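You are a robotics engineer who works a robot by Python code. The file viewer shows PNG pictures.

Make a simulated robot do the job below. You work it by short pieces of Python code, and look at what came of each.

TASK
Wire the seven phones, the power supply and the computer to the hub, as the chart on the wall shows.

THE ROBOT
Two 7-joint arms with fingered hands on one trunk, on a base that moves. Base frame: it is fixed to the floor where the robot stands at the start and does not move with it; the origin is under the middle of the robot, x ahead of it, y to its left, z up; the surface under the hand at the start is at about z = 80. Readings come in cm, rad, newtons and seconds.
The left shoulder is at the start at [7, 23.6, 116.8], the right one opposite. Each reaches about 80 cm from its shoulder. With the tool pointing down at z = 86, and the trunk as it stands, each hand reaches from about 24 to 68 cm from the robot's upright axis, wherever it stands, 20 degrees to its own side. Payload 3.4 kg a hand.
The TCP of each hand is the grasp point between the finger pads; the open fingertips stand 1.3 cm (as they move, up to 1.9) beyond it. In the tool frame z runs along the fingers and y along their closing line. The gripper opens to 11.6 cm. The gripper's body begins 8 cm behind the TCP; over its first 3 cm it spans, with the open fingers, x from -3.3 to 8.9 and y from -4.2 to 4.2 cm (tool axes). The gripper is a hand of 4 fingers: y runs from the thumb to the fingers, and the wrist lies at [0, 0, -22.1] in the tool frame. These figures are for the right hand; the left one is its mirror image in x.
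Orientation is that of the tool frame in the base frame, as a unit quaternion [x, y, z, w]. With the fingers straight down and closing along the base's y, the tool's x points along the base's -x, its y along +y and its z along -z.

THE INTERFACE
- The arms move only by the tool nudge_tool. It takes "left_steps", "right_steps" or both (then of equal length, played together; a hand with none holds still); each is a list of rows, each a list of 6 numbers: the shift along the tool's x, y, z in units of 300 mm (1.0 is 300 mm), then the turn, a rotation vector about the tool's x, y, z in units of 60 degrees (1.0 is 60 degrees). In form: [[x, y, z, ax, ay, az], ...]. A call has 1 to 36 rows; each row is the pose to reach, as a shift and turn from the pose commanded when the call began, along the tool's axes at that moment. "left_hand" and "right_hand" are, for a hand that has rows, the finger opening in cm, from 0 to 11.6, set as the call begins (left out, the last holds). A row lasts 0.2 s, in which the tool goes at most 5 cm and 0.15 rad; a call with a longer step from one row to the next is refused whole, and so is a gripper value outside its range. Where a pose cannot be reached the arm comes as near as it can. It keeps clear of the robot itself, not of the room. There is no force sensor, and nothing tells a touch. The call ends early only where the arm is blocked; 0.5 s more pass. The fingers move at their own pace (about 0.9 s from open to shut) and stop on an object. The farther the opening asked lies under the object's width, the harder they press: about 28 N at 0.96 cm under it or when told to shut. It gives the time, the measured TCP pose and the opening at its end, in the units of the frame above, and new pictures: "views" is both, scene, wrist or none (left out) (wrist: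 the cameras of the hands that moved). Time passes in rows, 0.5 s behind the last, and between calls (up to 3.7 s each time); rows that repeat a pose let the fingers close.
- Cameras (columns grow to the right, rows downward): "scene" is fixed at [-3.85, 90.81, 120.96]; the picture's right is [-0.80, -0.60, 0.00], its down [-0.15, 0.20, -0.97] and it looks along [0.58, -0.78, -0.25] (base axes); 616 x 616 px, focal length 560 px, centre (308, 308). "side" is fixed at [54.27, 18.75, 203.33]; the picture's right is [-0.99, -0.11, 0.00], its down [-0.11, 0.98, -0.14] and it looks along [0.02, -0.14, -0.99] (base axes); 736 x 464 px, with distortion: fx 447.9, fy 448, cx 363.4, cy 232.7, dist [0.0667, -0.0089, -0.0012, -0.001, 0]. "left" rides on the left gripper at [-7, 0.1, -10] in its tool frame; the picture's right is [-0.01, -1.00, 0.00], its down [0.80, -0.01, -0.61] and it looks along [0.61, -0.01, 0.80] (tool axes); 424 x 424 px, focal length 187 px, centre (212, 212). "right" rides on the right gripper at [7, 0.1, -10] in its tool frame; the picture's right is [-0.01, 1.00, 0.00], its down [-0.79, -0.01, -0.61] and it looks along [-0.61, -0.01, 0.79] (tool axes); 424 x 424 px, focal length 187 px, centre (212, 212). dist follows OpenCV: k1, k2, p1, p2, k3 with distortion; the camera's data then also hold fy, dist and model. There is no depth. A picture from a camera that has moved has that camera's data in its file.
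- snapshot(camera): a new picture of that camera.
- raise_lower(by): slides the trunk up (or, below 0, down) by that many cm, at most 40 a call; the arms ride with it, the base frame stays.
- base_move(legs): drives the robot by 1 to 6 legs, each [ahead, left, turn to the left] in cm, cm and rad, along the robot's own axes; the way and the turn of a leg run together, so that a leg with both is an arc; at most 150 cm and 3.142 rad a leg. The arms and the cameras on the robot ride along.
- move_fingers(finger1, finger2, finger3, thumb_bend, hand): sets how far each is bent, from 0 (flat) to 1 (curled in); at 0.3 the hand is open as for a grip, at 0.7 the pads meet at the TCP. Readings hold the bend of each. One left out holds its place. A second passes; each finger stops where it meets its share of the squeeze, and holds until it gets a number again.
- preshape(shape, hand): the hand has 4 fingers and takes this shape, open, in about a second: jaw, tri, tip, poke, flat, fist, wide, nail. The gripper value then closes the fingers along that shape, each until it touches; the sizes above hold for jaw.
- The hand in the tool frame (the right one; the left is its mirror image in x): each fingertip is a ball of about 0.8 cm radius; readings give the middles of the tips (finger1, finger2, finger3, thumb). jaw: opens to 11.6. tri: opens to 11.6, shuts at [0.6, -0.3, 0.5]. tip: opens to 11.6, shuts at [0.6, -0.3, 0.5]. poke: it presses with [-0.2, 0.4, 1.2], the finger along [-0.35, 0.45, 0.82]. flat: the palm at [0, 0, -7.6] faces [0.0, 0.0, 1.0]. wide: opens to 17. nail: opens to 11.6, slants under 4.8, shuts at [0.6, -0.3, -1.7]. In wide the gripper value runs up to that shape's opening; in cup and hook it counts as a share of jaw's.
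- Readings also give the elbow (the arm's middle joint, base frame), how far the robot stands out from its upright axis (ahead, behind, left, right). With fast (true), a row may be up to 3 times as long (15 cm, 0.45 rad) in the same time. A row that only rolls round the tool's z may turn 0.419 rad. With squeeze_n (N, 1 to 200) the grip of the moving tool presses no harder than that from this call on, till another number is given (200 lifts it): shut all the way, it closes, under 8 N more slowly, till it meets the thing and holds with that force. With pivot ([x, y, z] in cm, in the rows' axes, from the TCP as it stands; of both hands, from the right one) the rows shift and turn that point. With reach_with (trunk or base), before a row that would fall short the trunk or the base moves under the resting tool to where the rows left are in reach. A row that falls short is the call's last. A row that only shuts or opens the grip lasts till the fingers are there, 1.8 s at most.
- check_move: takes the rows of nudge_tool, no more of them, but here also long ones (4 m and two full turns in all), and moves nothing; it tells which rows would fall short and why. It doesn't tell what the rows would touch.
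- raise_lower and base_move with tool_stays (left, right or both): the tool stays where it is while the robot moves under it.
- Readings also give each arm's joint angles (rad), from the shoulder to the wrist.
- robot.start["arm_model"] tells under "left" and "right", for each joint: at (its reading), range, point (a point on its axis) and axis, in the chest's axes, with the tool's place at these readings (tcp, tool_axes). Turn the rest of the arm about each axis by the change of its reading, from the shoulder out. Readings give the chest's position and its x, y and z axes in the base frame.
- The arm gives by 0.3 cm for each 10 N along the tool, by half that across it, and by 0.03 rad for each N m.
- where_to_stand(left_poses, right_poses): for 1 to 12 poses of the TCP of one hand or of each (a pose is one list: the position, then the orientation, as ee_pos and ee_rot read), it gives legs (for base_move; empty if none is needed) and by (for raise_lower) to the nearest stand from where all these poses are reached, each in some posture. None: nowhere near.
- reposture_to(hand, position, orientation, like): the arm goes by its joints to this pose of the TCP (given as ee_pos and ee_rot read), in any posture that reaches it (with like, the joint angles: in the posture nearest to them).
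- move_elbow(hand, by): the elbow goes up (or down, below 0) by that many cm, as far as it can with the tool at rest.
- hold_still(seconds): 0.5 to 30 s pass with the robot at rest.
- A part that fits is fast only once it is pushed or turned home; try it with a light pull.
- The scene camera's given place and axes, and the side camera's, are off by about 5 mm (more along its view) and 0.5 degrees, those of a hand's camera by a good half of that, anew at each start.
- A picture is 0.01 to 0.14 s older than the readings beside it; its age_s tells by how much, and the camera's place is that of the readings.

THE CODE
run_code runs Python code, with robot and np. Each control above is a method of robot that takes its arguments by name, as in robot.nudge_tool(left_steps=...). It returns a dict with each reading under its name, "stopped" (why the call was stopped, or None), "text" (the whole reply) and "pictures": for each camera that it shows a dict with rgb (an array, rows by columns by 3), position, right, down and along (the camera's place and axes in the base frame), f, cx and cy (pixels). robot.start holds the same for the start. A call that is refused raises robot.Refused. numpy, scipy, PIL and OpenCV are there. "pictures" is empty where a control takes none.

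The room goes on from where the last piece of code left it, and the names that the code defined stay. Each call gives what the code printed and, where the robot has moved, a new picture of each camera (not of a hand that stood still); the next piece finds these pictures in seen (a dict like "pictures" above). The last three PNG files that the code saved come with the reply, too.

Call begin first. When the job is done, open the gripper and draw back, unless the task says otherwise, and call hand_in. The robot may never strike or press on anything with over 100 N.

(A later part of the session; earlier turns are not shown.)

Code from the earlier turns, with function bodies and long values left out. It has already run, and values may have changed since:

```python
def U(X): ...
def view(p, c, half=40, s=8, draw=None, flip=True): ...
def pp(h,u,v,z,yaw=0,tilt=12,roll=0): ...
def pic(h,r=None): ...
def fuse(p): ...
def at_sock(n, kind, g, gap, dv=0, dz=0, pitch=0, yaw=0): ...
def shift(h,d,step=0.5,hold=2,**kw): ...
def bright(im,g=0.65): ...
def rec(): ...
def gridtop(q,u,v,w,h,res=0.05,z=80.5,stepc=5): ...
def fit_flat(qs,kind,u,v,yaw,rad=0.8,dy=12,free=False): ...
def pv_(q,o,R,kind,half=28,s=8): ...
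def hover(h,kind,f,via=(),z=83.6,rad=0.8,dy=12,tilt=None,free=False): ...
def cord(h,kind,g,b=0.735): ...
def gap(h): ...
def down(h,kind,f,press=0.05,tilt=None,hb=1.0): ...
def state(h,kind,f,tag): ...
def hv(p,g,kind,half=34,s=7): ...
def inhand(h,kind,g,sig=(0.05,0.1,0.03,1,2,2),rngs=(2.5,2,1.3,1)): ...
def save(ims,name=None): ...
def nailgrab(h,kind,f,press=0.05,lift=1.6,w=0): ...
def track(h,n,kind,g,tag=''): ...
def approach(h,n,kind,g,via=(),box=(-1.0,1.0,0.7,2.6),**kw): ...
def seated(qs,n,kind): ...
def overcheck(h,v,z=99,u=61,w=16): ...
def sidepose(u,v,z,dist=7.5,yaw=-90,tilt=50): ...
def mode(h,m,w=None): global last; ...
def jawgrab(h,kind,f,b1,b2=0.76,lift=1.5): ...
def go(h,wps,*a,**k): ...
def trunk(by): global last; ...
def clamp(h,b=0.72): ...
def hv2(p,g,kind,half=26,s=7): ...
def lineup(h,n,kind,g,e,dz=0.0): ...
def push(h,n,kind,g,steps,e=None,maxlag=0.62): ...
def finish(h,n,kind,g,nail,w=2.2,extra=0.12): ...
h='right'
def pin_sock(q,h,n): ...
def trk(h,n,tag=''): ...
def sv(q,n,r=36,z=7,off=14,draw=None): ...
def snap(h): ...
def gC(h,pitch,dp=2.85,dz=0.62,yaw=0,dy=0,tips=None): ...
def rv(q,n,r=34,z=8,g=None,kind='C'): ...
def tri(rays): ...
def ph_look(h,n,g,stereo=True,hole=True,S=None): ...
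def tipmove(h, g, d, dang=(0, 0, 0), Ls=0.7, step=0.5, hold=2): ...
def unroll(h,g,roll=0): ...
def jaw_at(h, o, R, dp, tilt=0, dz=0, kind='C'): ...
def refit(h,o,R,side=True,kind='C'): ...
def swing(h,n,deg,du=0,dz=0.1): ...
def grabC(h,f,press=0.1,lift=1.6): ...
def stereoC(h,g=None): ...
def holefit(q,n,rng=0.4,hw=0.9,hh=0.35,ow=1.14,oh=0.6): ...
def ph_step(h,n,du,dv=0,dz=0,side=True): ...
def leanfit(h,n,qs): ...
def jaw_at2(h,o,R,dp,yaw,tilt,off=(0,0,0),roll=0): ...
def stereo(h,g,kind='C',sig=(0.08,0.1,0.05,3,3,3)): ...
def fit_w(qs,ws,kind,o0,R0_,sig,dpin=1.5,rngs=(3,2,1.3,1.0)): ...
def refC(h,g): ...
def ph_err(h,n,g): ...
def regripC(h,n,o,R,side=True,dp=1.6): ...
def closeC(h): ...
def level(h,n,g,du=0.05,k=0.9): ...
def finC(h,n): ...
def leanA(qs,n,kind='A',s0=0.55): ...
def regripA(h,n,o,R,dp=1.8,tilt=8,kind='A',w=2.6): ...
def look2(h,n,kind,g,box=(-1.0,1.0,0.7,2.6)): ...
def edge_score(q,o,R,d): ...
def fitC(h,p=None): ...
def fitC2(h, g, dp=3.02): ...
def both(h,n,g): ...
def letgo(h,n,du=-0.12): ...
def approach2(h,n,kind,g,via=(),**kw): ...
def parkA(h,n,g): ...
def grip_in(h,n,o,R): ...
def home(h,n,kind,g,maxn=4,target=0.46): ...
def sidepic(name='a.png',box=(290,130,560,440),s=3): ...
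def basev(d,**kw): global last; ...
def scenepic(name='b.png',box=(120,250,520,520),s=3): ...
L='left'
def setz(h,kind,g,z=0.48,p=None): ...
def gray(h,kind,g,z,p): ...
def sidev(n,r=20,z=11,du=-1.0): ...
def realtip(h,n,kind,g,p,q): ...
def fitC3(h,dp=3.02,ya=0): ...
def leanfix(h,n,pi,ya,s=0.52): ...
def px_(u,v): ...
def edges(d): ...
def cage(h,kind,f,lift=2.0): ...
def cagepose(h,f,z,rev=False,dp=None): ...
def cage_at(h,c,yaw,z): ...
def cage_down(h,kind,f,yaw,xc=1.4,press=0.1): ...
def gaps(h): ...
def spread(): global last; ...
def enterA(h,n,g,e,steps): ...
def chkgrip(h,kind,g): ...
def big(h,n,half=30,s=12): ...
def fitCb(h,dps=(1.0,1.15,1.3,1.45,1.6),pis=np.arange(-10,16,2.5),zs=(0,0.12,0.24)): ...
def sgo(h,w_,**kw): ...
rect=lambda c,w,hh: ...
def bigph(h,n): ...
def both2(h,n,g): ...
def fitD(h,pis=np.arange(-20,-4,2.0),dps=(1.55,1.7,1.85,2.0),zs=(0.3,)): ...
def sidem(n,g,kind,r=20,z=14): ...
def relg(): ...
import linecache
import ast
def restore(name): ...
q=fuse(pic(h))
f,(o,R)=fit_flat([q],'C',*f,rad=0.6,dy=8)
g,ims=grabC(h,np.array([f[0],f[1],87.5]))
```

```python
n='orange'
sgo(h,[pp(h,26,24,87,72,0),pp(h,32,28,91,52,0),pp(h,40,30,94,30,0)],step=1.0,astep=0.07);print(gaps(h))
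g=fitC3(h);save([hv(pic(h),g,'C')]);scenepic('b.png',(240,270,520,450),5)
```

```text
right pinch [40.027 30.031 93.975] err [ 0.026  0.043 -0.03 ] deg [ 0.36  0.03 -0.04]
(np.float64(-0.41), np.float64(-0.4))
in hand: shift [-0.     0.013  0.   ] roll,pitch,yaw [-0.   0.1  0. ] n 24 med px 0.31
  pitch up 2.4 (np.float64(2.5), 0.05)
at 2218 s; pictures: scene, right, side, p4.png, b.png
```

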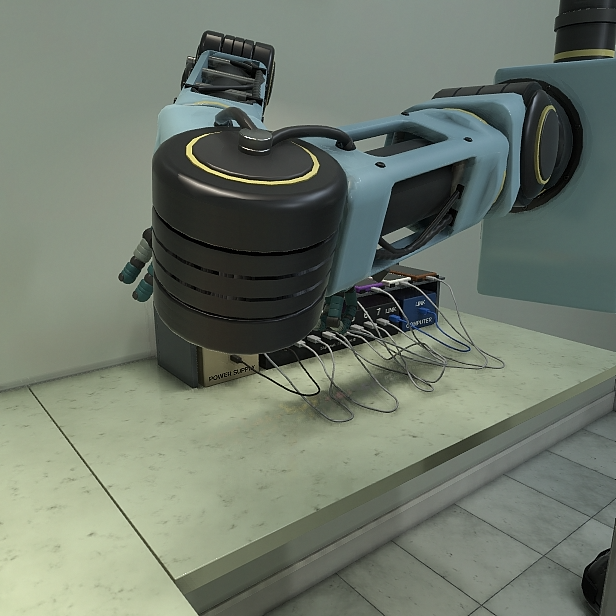

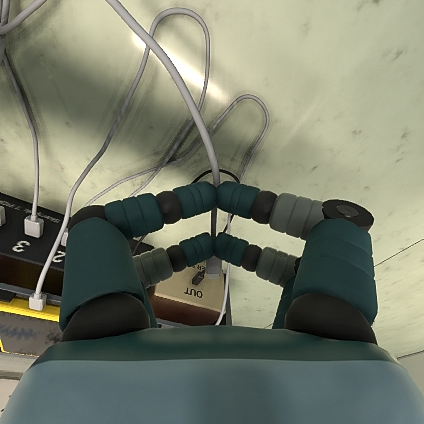

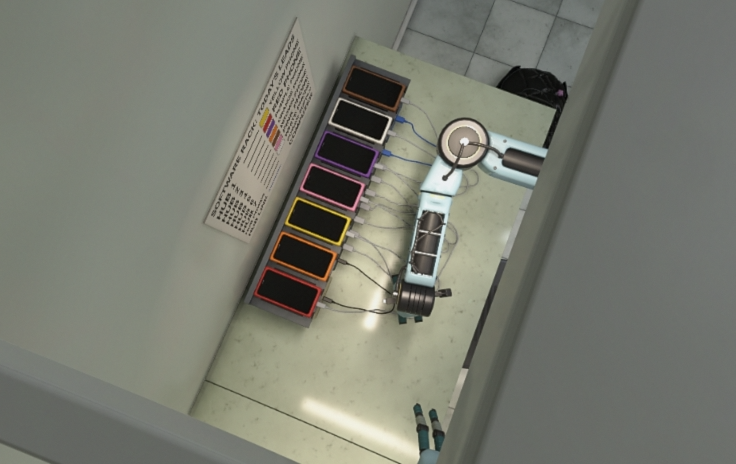

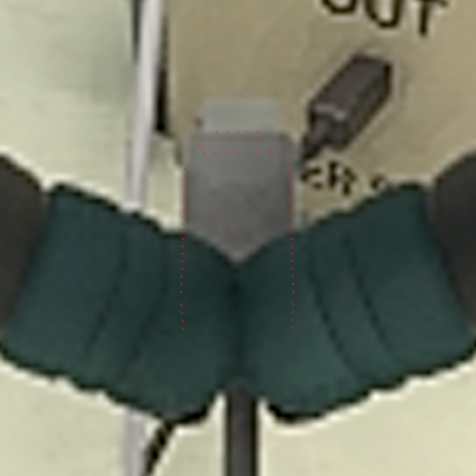

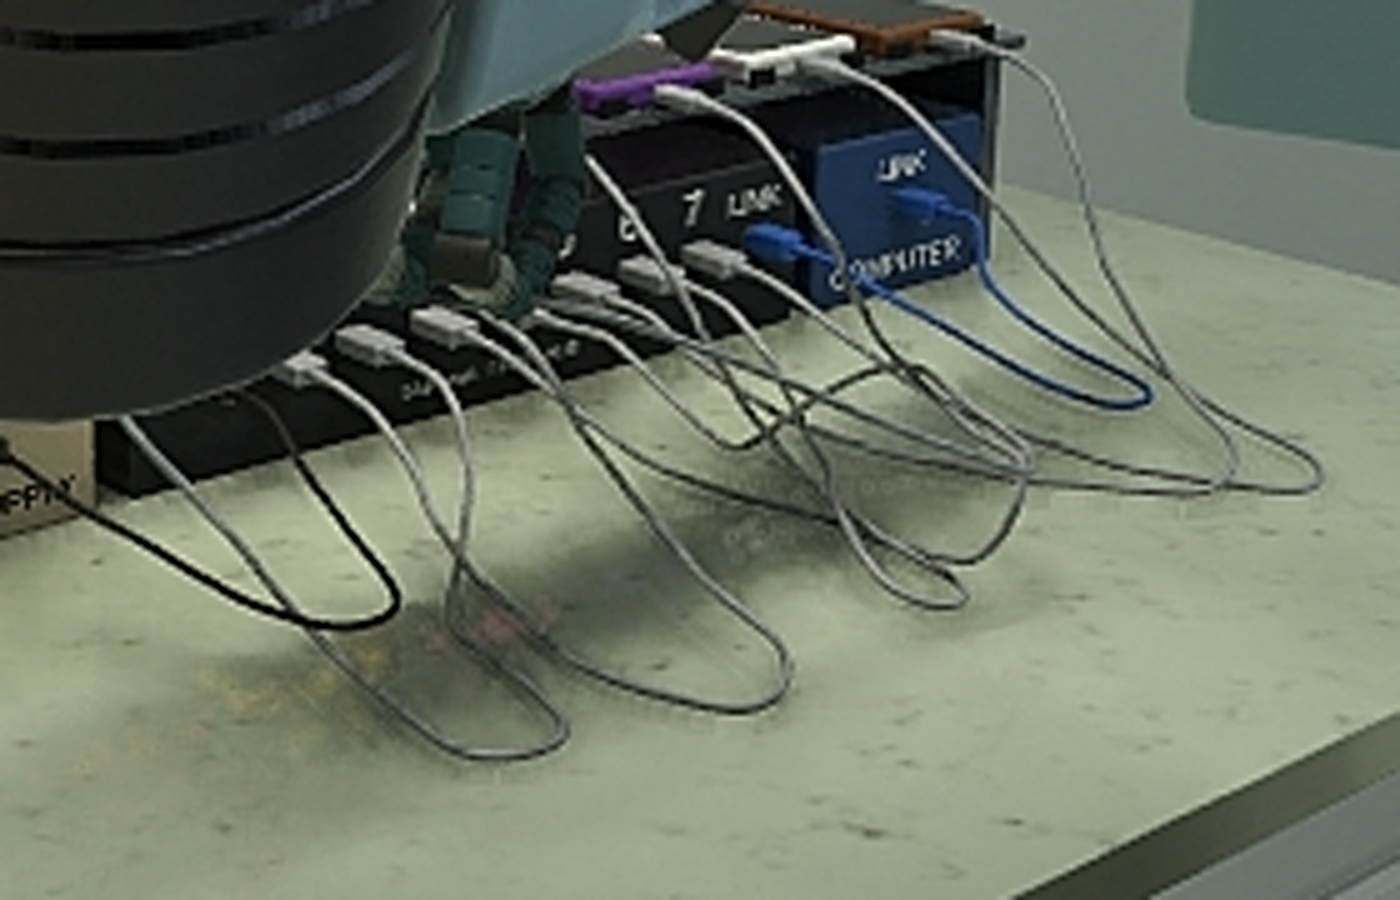

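```python
scenepic('b.png',(350,300,480,400),11)
sidepic('a.png',(370,150,500,300),7)
```

```text
at 2218 s; pictures: b.png, a.png
```

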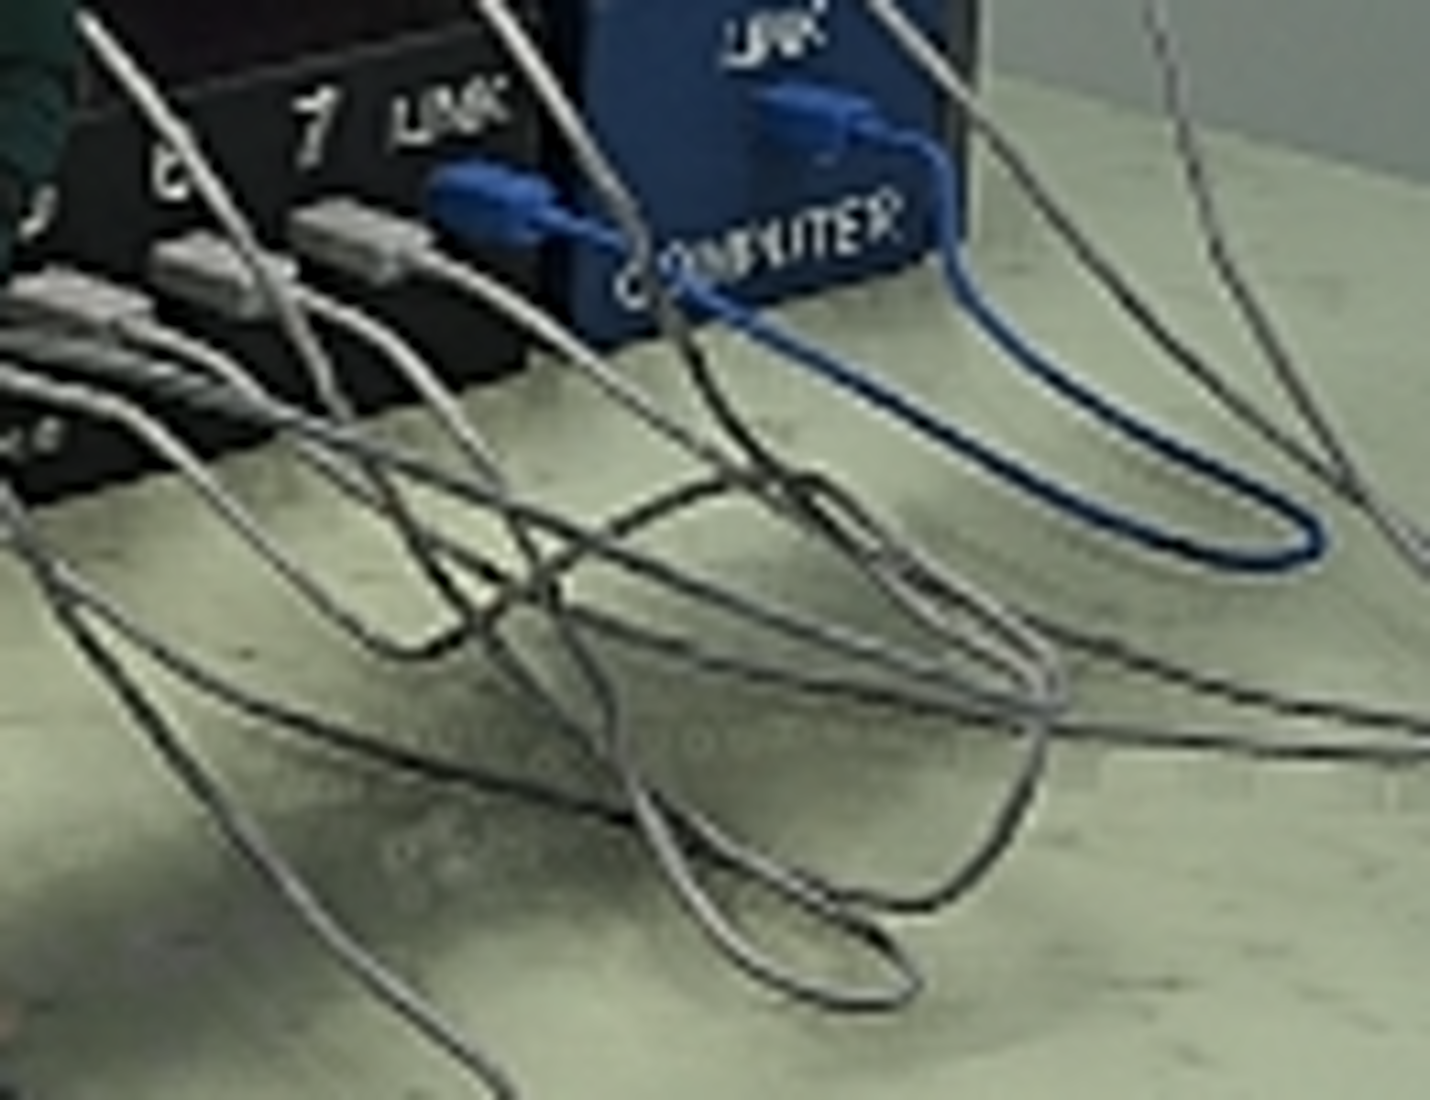

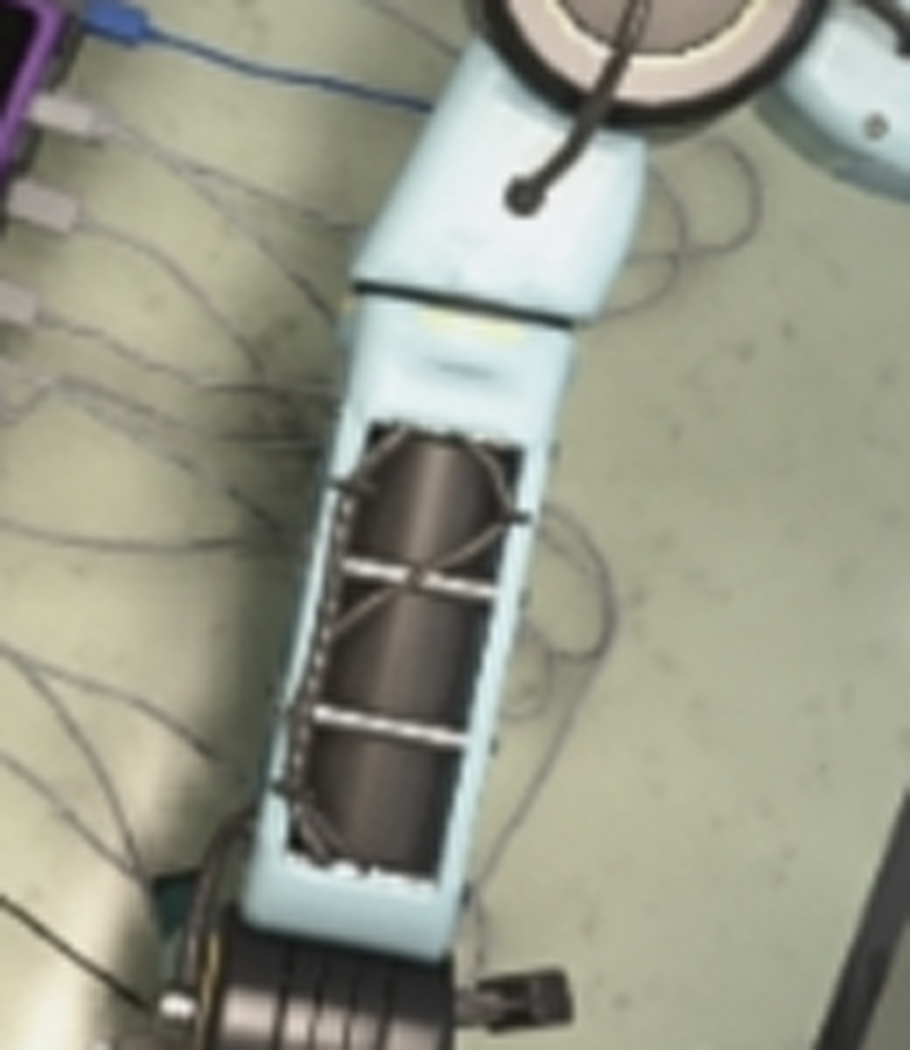

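```python
w_=[pp(h,46,33,96,15,0),pp(h,52,36,97,-5,0),pp(h,55,35,97,-15,0)]
sgo(h,w_,step=0.9,astep=0.06);print(gaps(h))
scenepic('a.png',(280,270,520,430),5)
sgo(h,[pp(h,54.5,30,96,-8,0),pp(h,52,28.9,95,0,0)],step=0.9,astep=0.06);print(gaps(h))
g=fitC3(h);save([hv(pic(h),g,'C')]);scenepic('b.png',(280,270,520,430),5)
```

```text
right pinch [55.124 35.041 97.021] err [0.124 0.037 0.02 ] deg [-0.11 -0.   -0.  ]
(np.float64(-0.41), np.float64(-0.4))
right pinch [52.081 28.858 94.906] err [ 0.069 -0.046 -0.08 ] deg [-0.29  0.42 -0.14]
(np.float64(-0.41), np.float64(-0.4))
in hand: shift [-0.    -0.021 -0.   ] roll,pitch,yaw [ 0.  -0.4  0.1] n 36 med px 0.31
  pitch up 9.2 (np.float64(8.75), 0)
at 2225 s; pictures: scene, right, side, a.png, p5.png, b.png
```

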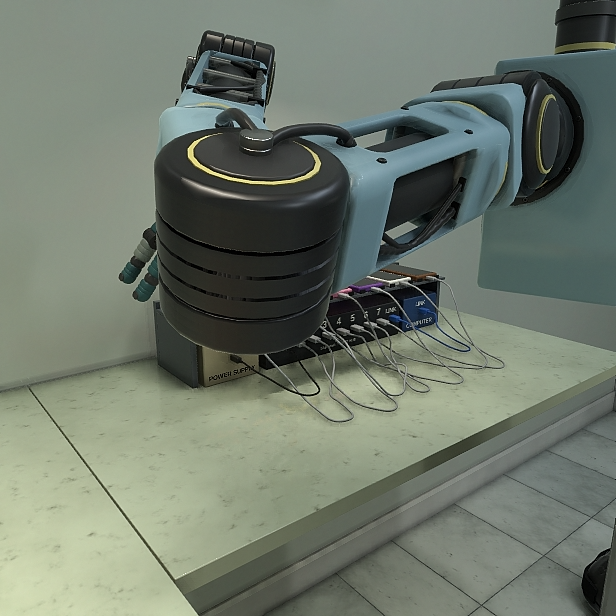

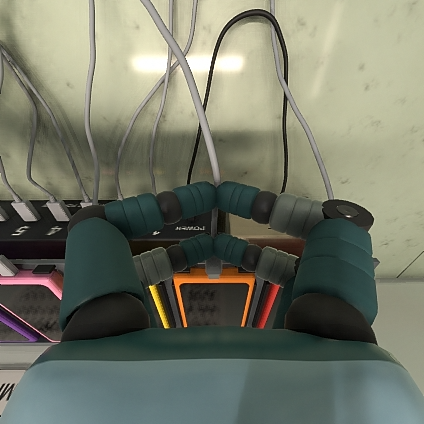

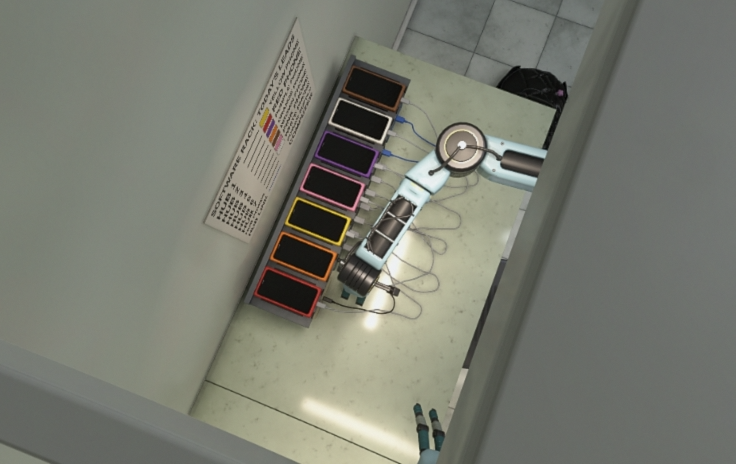

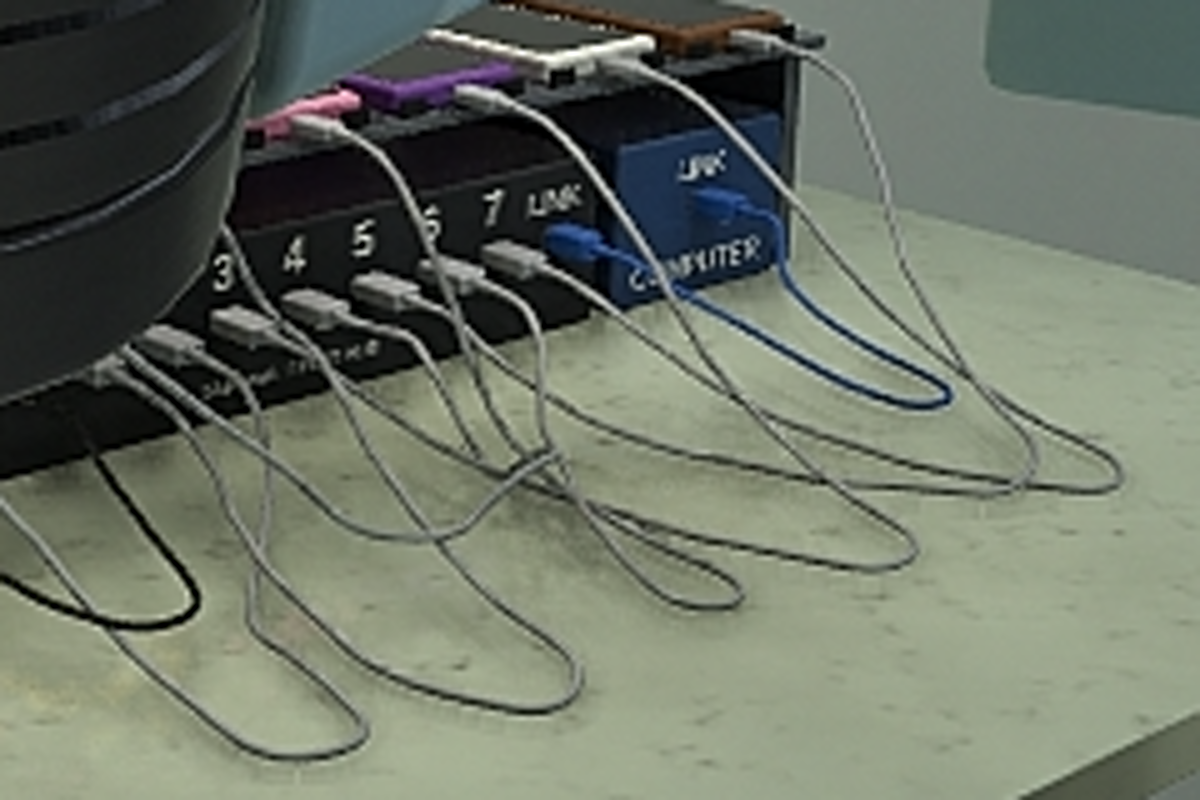

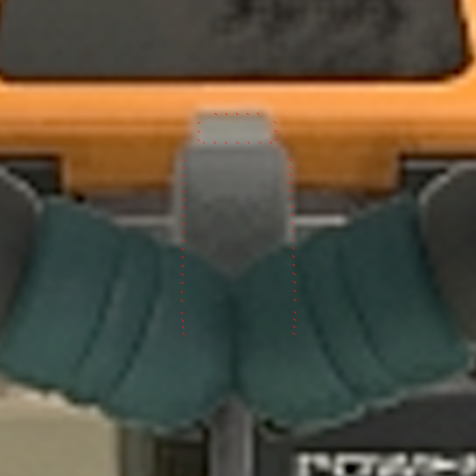

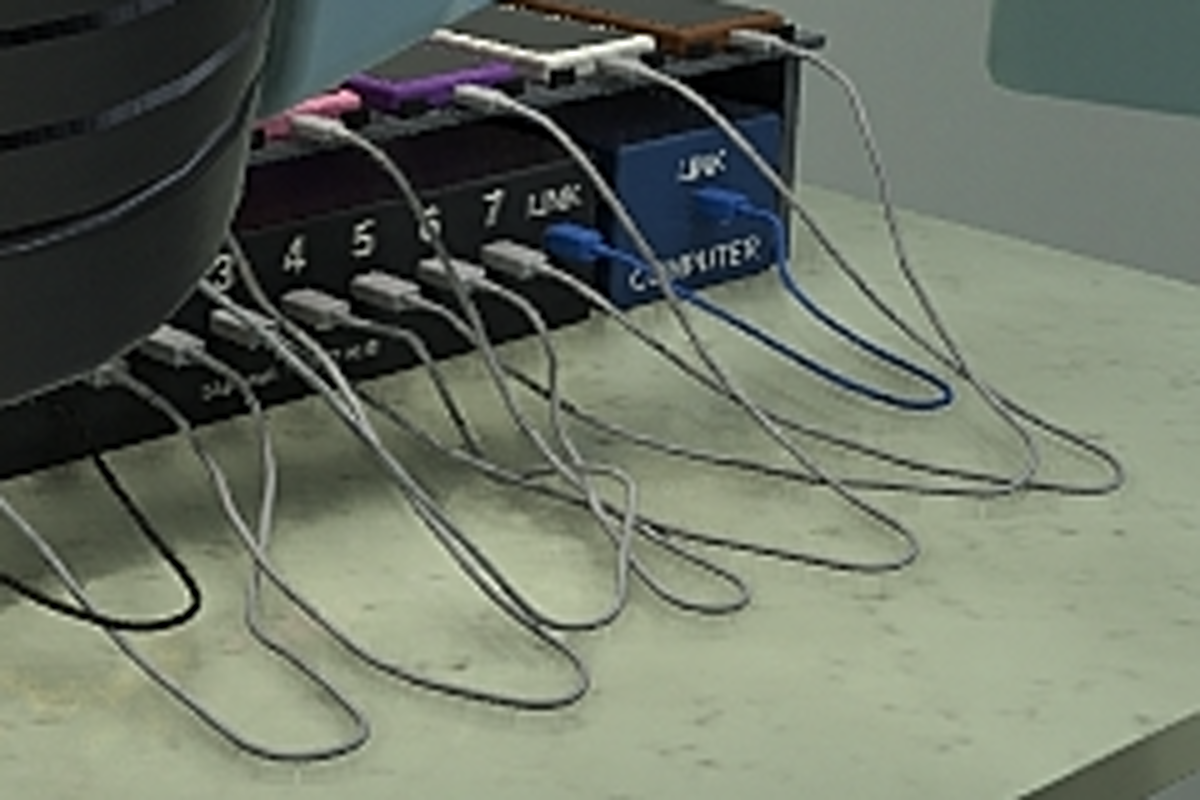

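```python
sgo(h,[at_sock(n,'C',g,3.0,dz=0.1)],step=0.8,astep=0.06)
sgo(L,[pp(L,44,62,102,-70,30)],astep=0.14)
sgo(L,[sidepose(47.5,32,97,16,-80,45),sidepose(48.3,28.86,95,13.5,-80,45)],astep=0.14)
sgo(h,[at_sock(n,'C',g,1.6,dz=0.03)],step=0.6,astep=0.06)
e=ph_err(h,n,g);save(both2(h,n,g));print(U(fuse(snap(L))['position']).round(1))
```

```text
right pinch [51.322 29.091 93.36 ] err [ 0.014  0.138 -0.106] deg [ 0.1  -0.11 -0.17]
left pinch [ 44.126  61.991 101.91 ] err [ 0.127 -0.01  -0.094] deg [-0.14  0.03 -0.05]
left pinch [46.231 40.49  95.123] err [-0.007 -0.047  0.08 ] deg [ 0.11  0.03 -0.11]
right pinch [52.731 28.924 93.296] err [ 0.021 -0.022 -0.096] deg [ 0.08 -0.   -0.17]
 tip vs hole (mono, fixed g) [-1.52 -0.14 -0.02] score 0.71 hole [ 0.12 -0.03]
[43.6 54.  96.4]
at 2232 s; pictures: scene, right, left, side, p6.png
```

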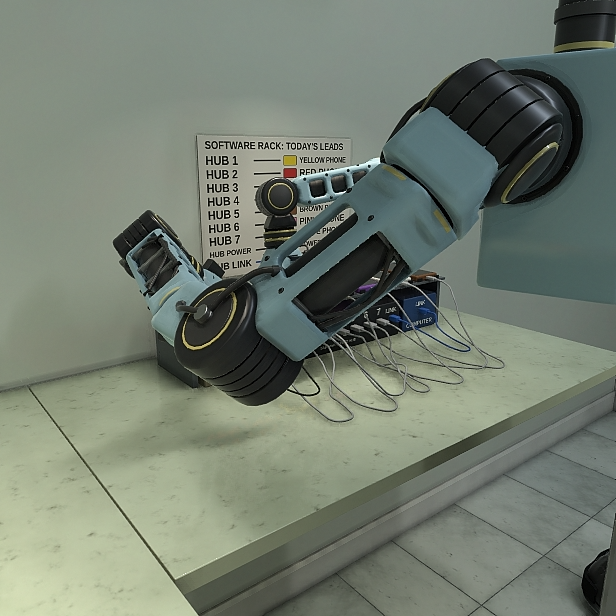

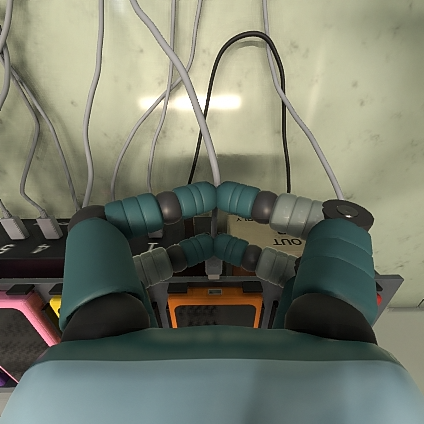

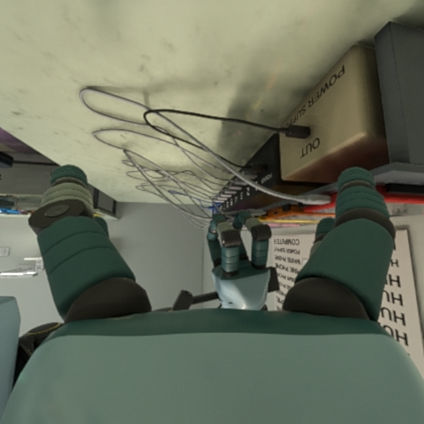

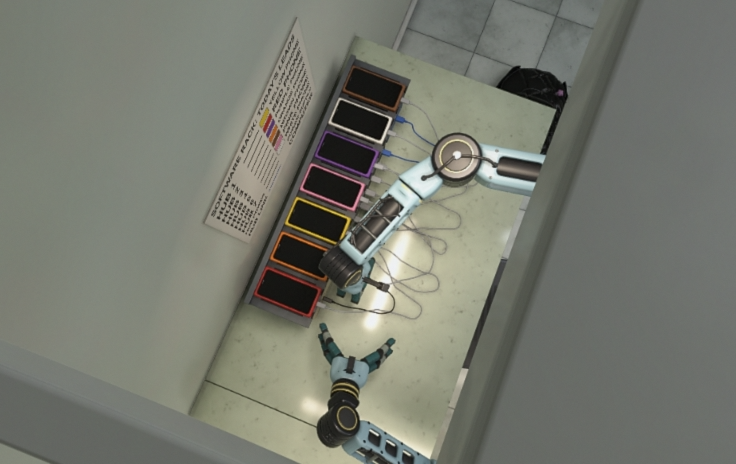

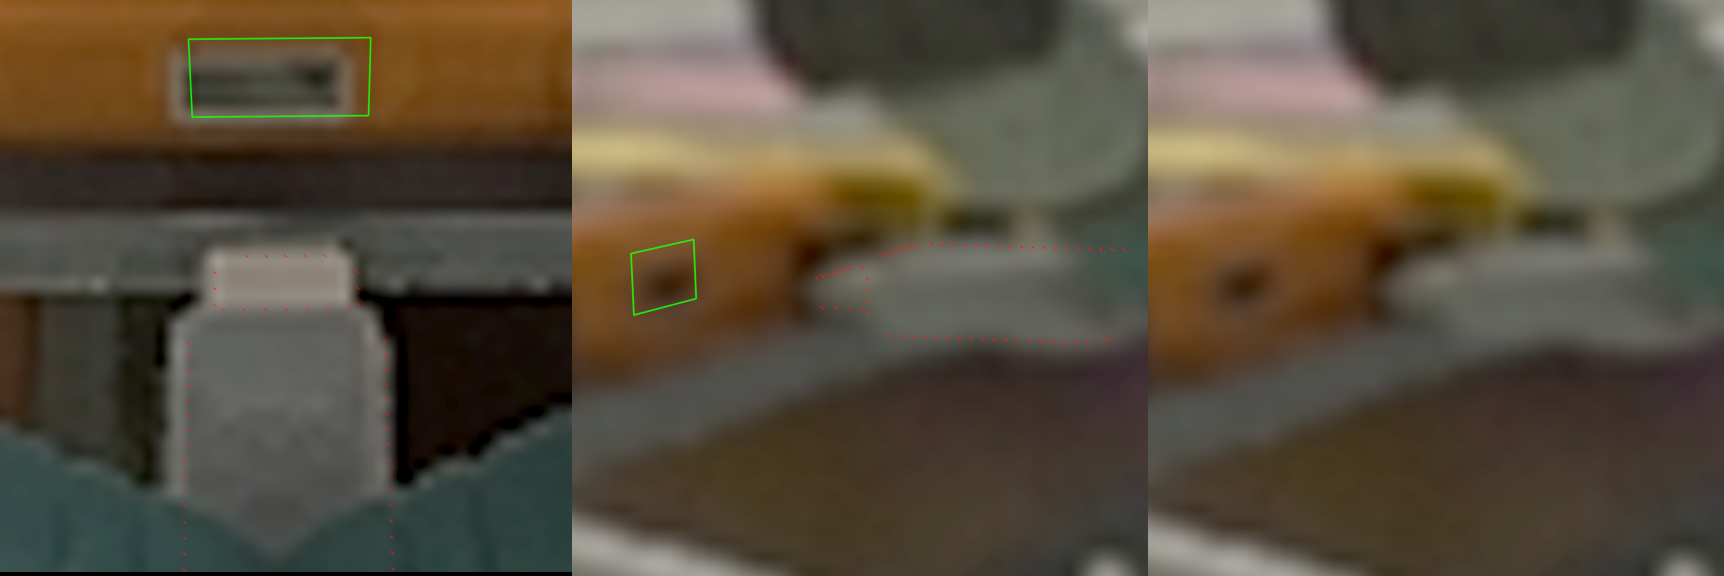

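```python
g=fitC3(h)
shift(h,[0.95,0.10,0.02],step=0.4)
e=ph_err(h,n,g);save(both2(h,n,g))
```

```text
in hand: shift [-0.     0.031 -0.   ] roll,pitch,yaw [-0.   0.3 -0.3] n 29 med px 0.23
  pitch up 9.7 (np.float64(10.0), 0.05)
 tip vs hole (mono, fixed g) [-0.67  0.09  0.06] score 0.68 hole [ 0.07 -0.05]
at 2233 s; pictures: scene, right, side, p0.png
```

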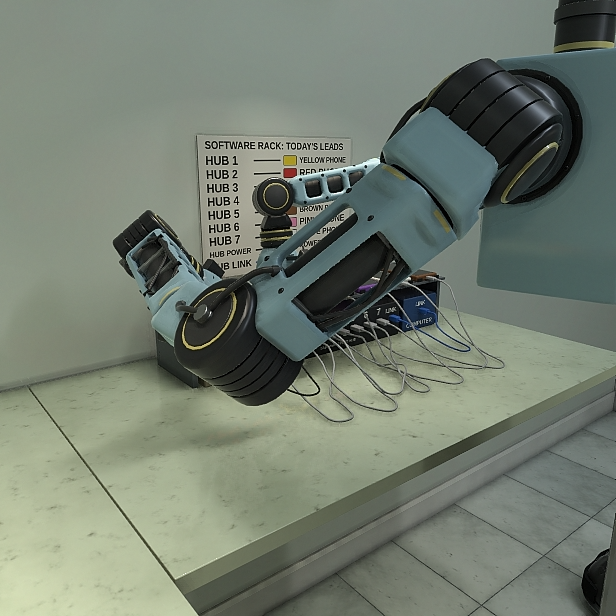

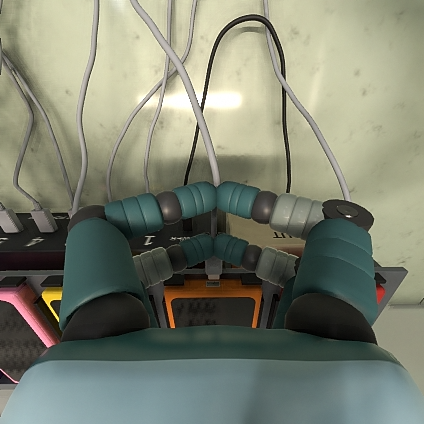

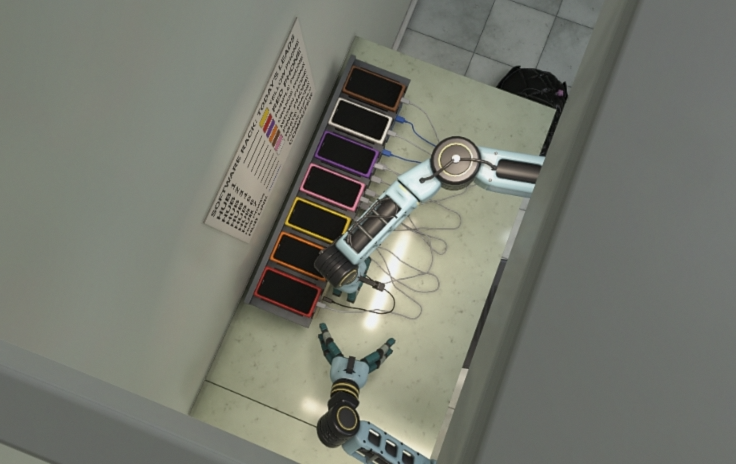

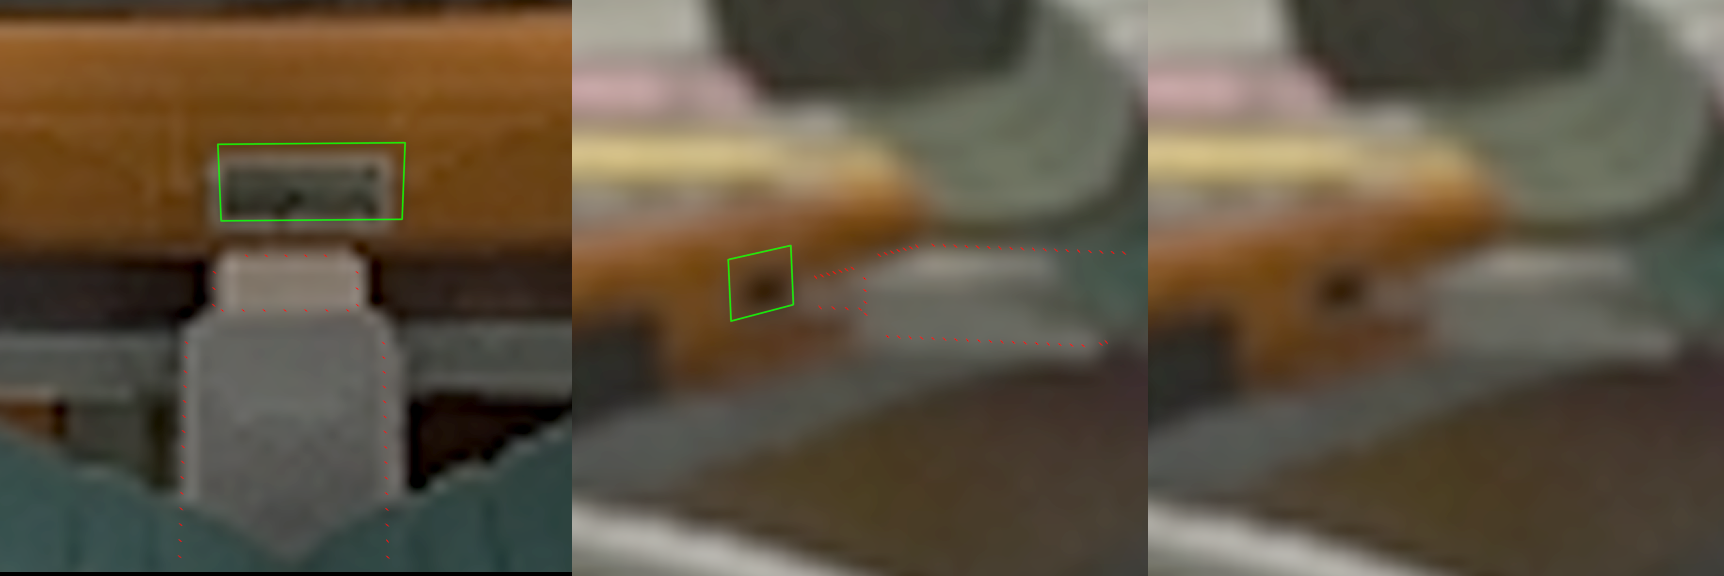

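```python
ims=[ph_step(h,n,0.35,-0.06,0),ph_step(h,n,0.2),ph_step(h,n,0.15),ph_step(h,n,0.12)];save(ims)
```

```text
pinch [-3.85 -0.03  0.52] cmd [-3.85  0.1   0.63] lag [0.01 0.12 0.1 ] gap -0.41
pinch [-3.65  0.09  0.52] cmd [-3.65  0.1   0.63] lag [-0.    0.    0.11] gap -0.41
pinch [-3.6   0.07  0.53] cmd [-3.5   0.1   0.63] lag [0.1  0.03 0.1 ] gap -0.41
pinch [-3.57 -0.06  0.58] cmd [-3.38  0.1   0.63] lag [0.19 0.15 0.05] gap -0.41
at 2236 s; pictures: scene, right, side, p1.png
```

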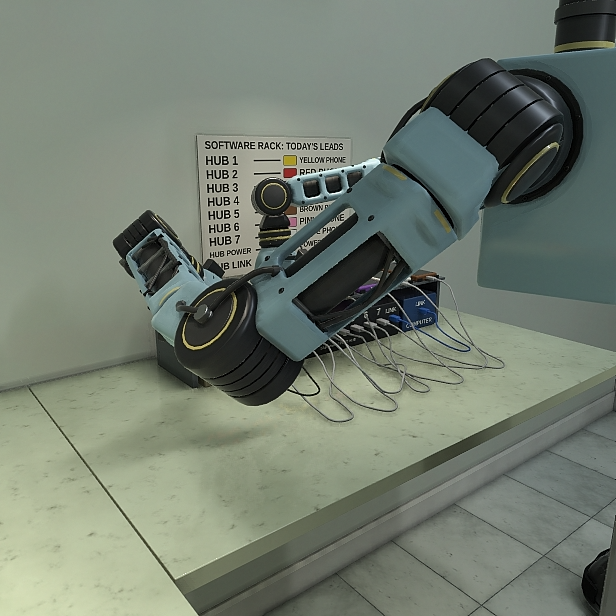

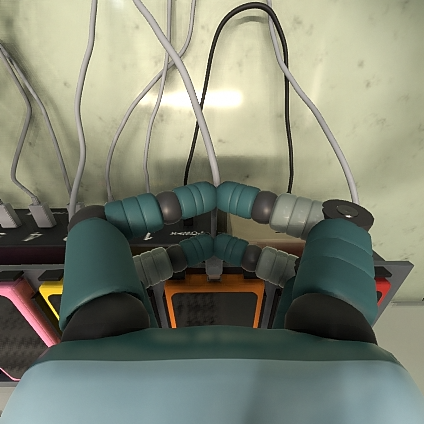

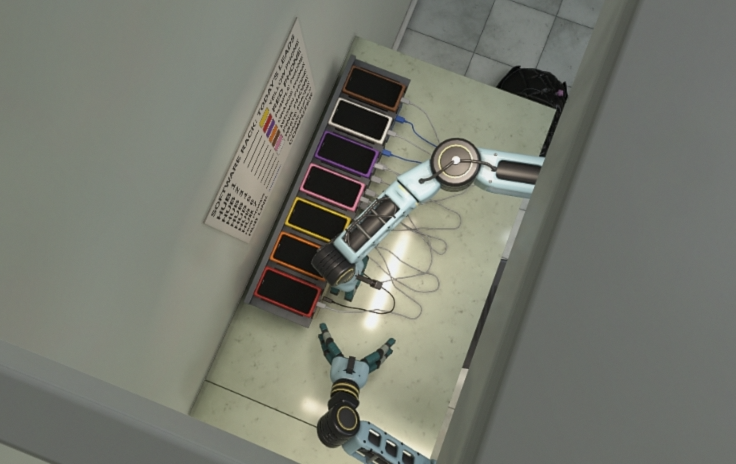

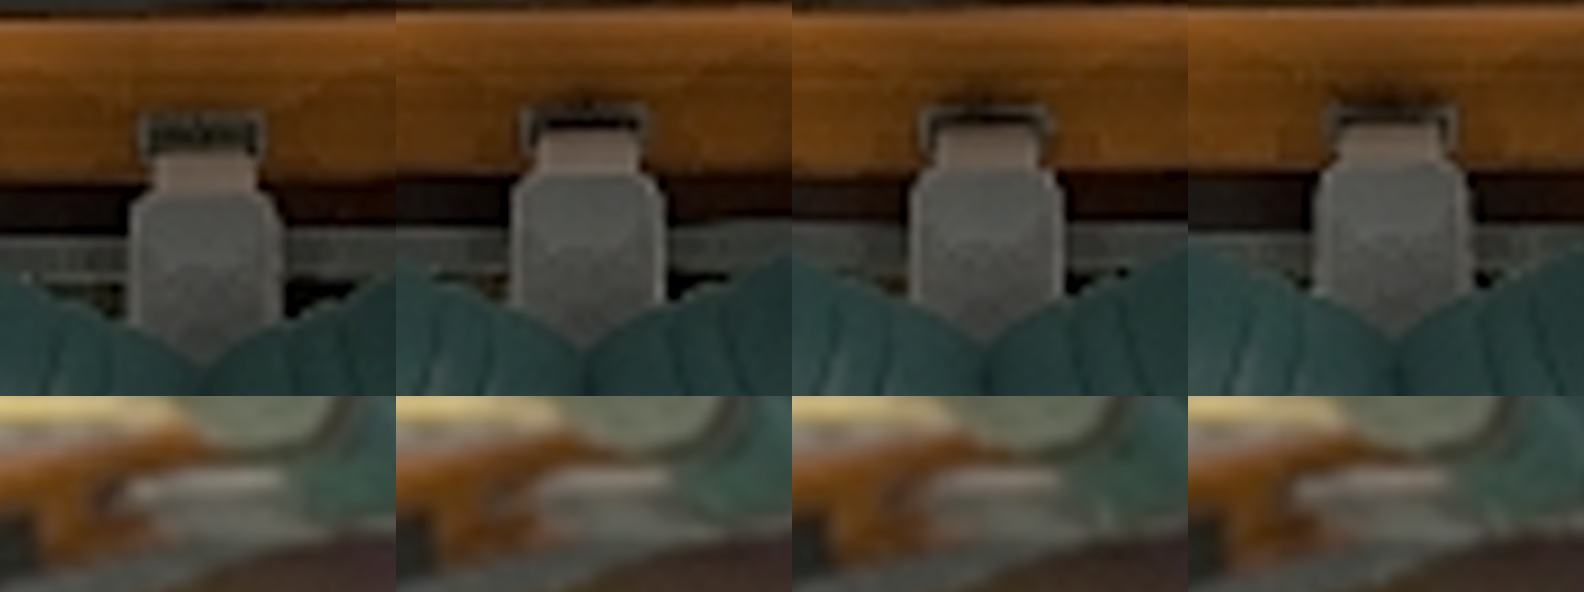

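```python
ims=[ph_step(h,n,-0.3,0,0.09),ph_step(h,n,0.2),ph_step(h,n,0.12),ph_step(h,n,0.1)];save(ims)
```

```text
pinch [-3.7   0.08  0.7 ] cmd [-3.68  0.1   0.72] lag [0.02 0.01 0.02] gap -0.41
pinch [-3.58 -0.01  0.73] cmd [-3.48  0.1   0.72] lag [ 0.1   0.1  -0.01] gap -0.41
pinch [-3.41  0.12  0.68] cmd [-3.36  0.1   0.72] lag [ 0.05 -0.02  0.04] gap -0.41
pinch [-3.3   0.09  0.77] cmd [-3.26  0.1   0.72] lag [ 0.04  0.   -0.04] gap -0.41
at 2238 s; pictures: scene, side, p2.png
```

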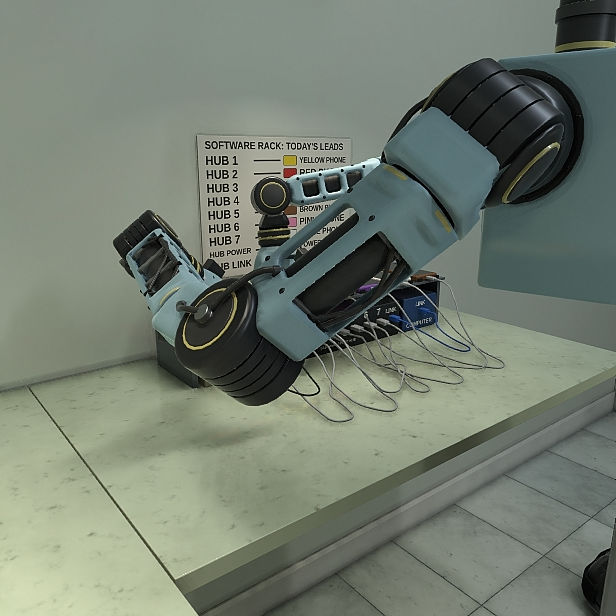

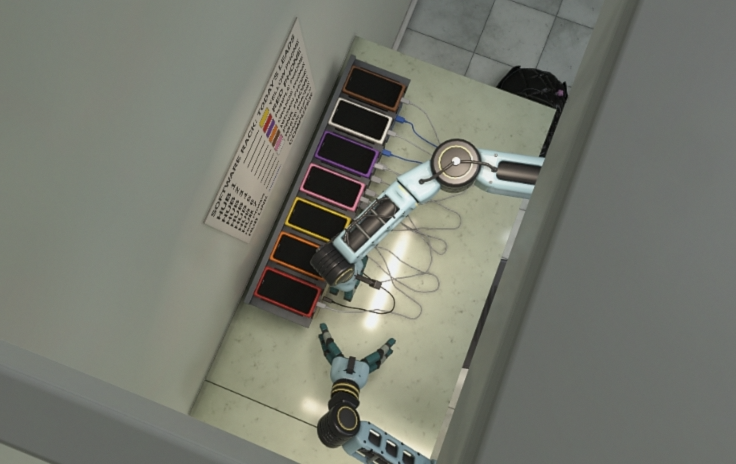

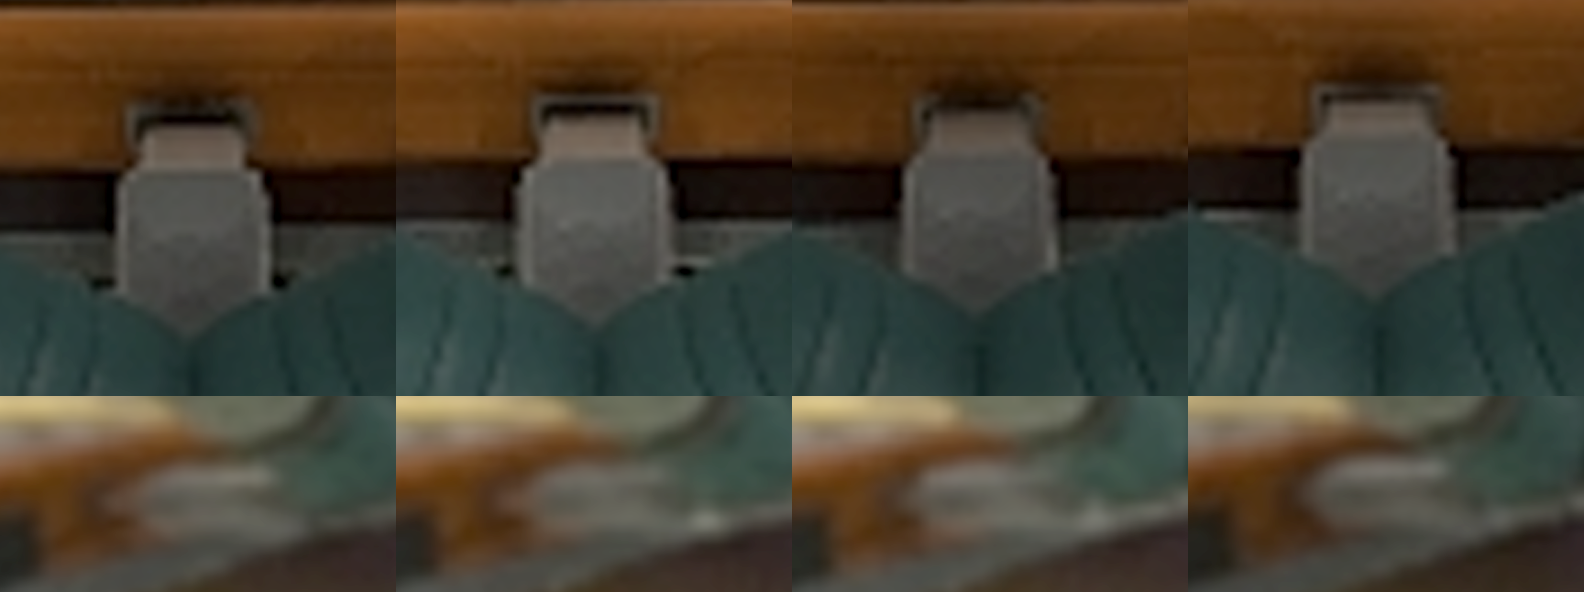

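```python
ims=[ph_step(h,n,0.1,0,0),ph_step(h,n,0.1,0,0)];save(ims+[bigph(h,n)])
```

```text
pinch [-3.28  0.11  0.75] cmd [-3.16  0.1   0.72] lag [ 0.12 -0.01 -0.03] gap -0.41
pinch [-3.37  0.01  0.71] cmd [-3.06  0.1   0.72] lag [0.31 0.08 0.01] gap -0.41
at 2239 s; pictures: scene, side, p3.png
```

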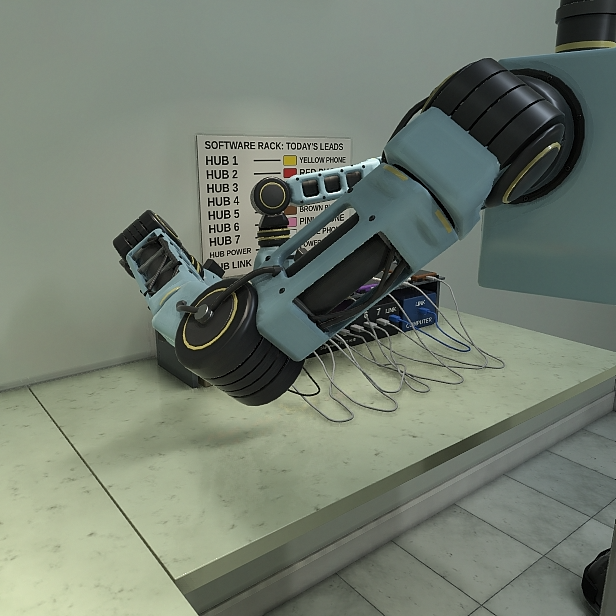

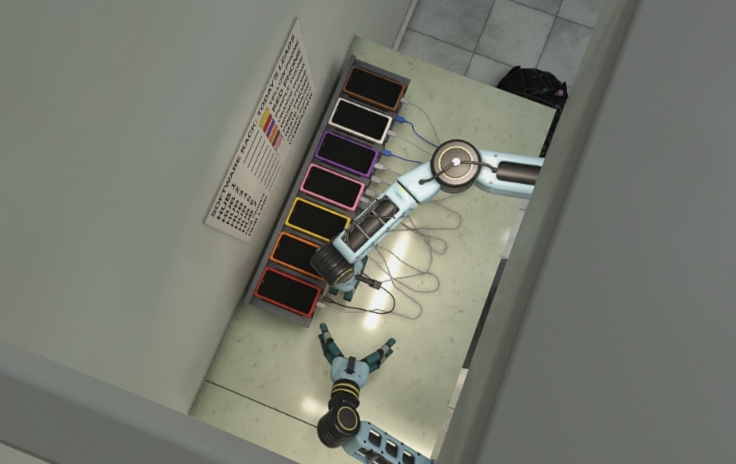

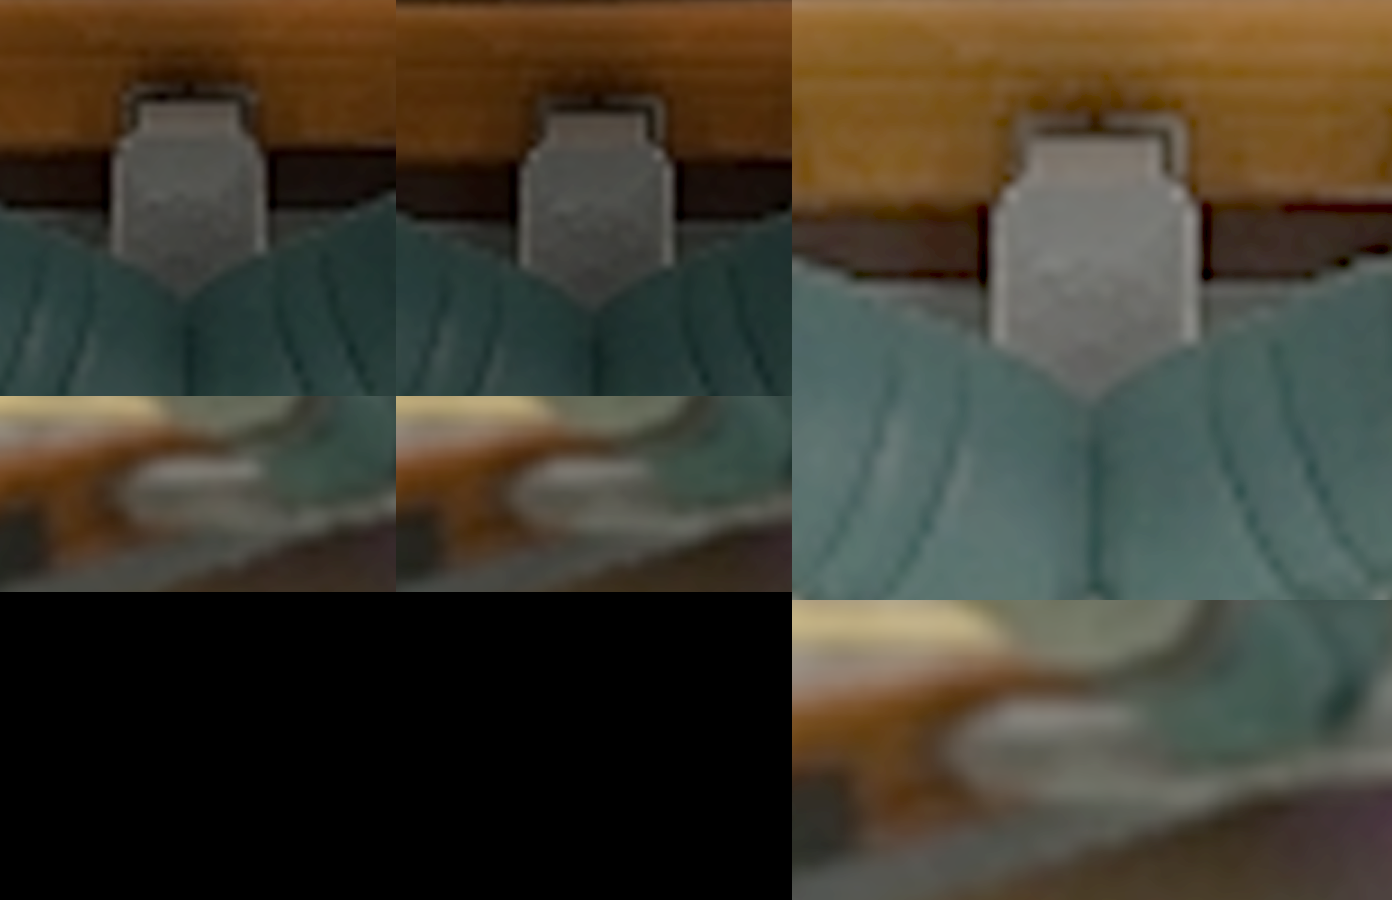

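```python
shift(h,[0,-0.03,0],hold=0)
o,R,ims=letgo(h,n,du=-0.15);save(ims)
```

```text
(10, -5, 0, 0.55, 0)
fit: shift [ 0.091  0.002 -0.212] roll,pitch,yaw [-11.3   5.7   4.2] n [41, 54] med px 0.24
tip [ 0.27 -0.02 -0.08] roll,pitch,yaw [-11.7   3.9  -1.3]
at 2244 s; pictures: scene, right, side, p4.png
```

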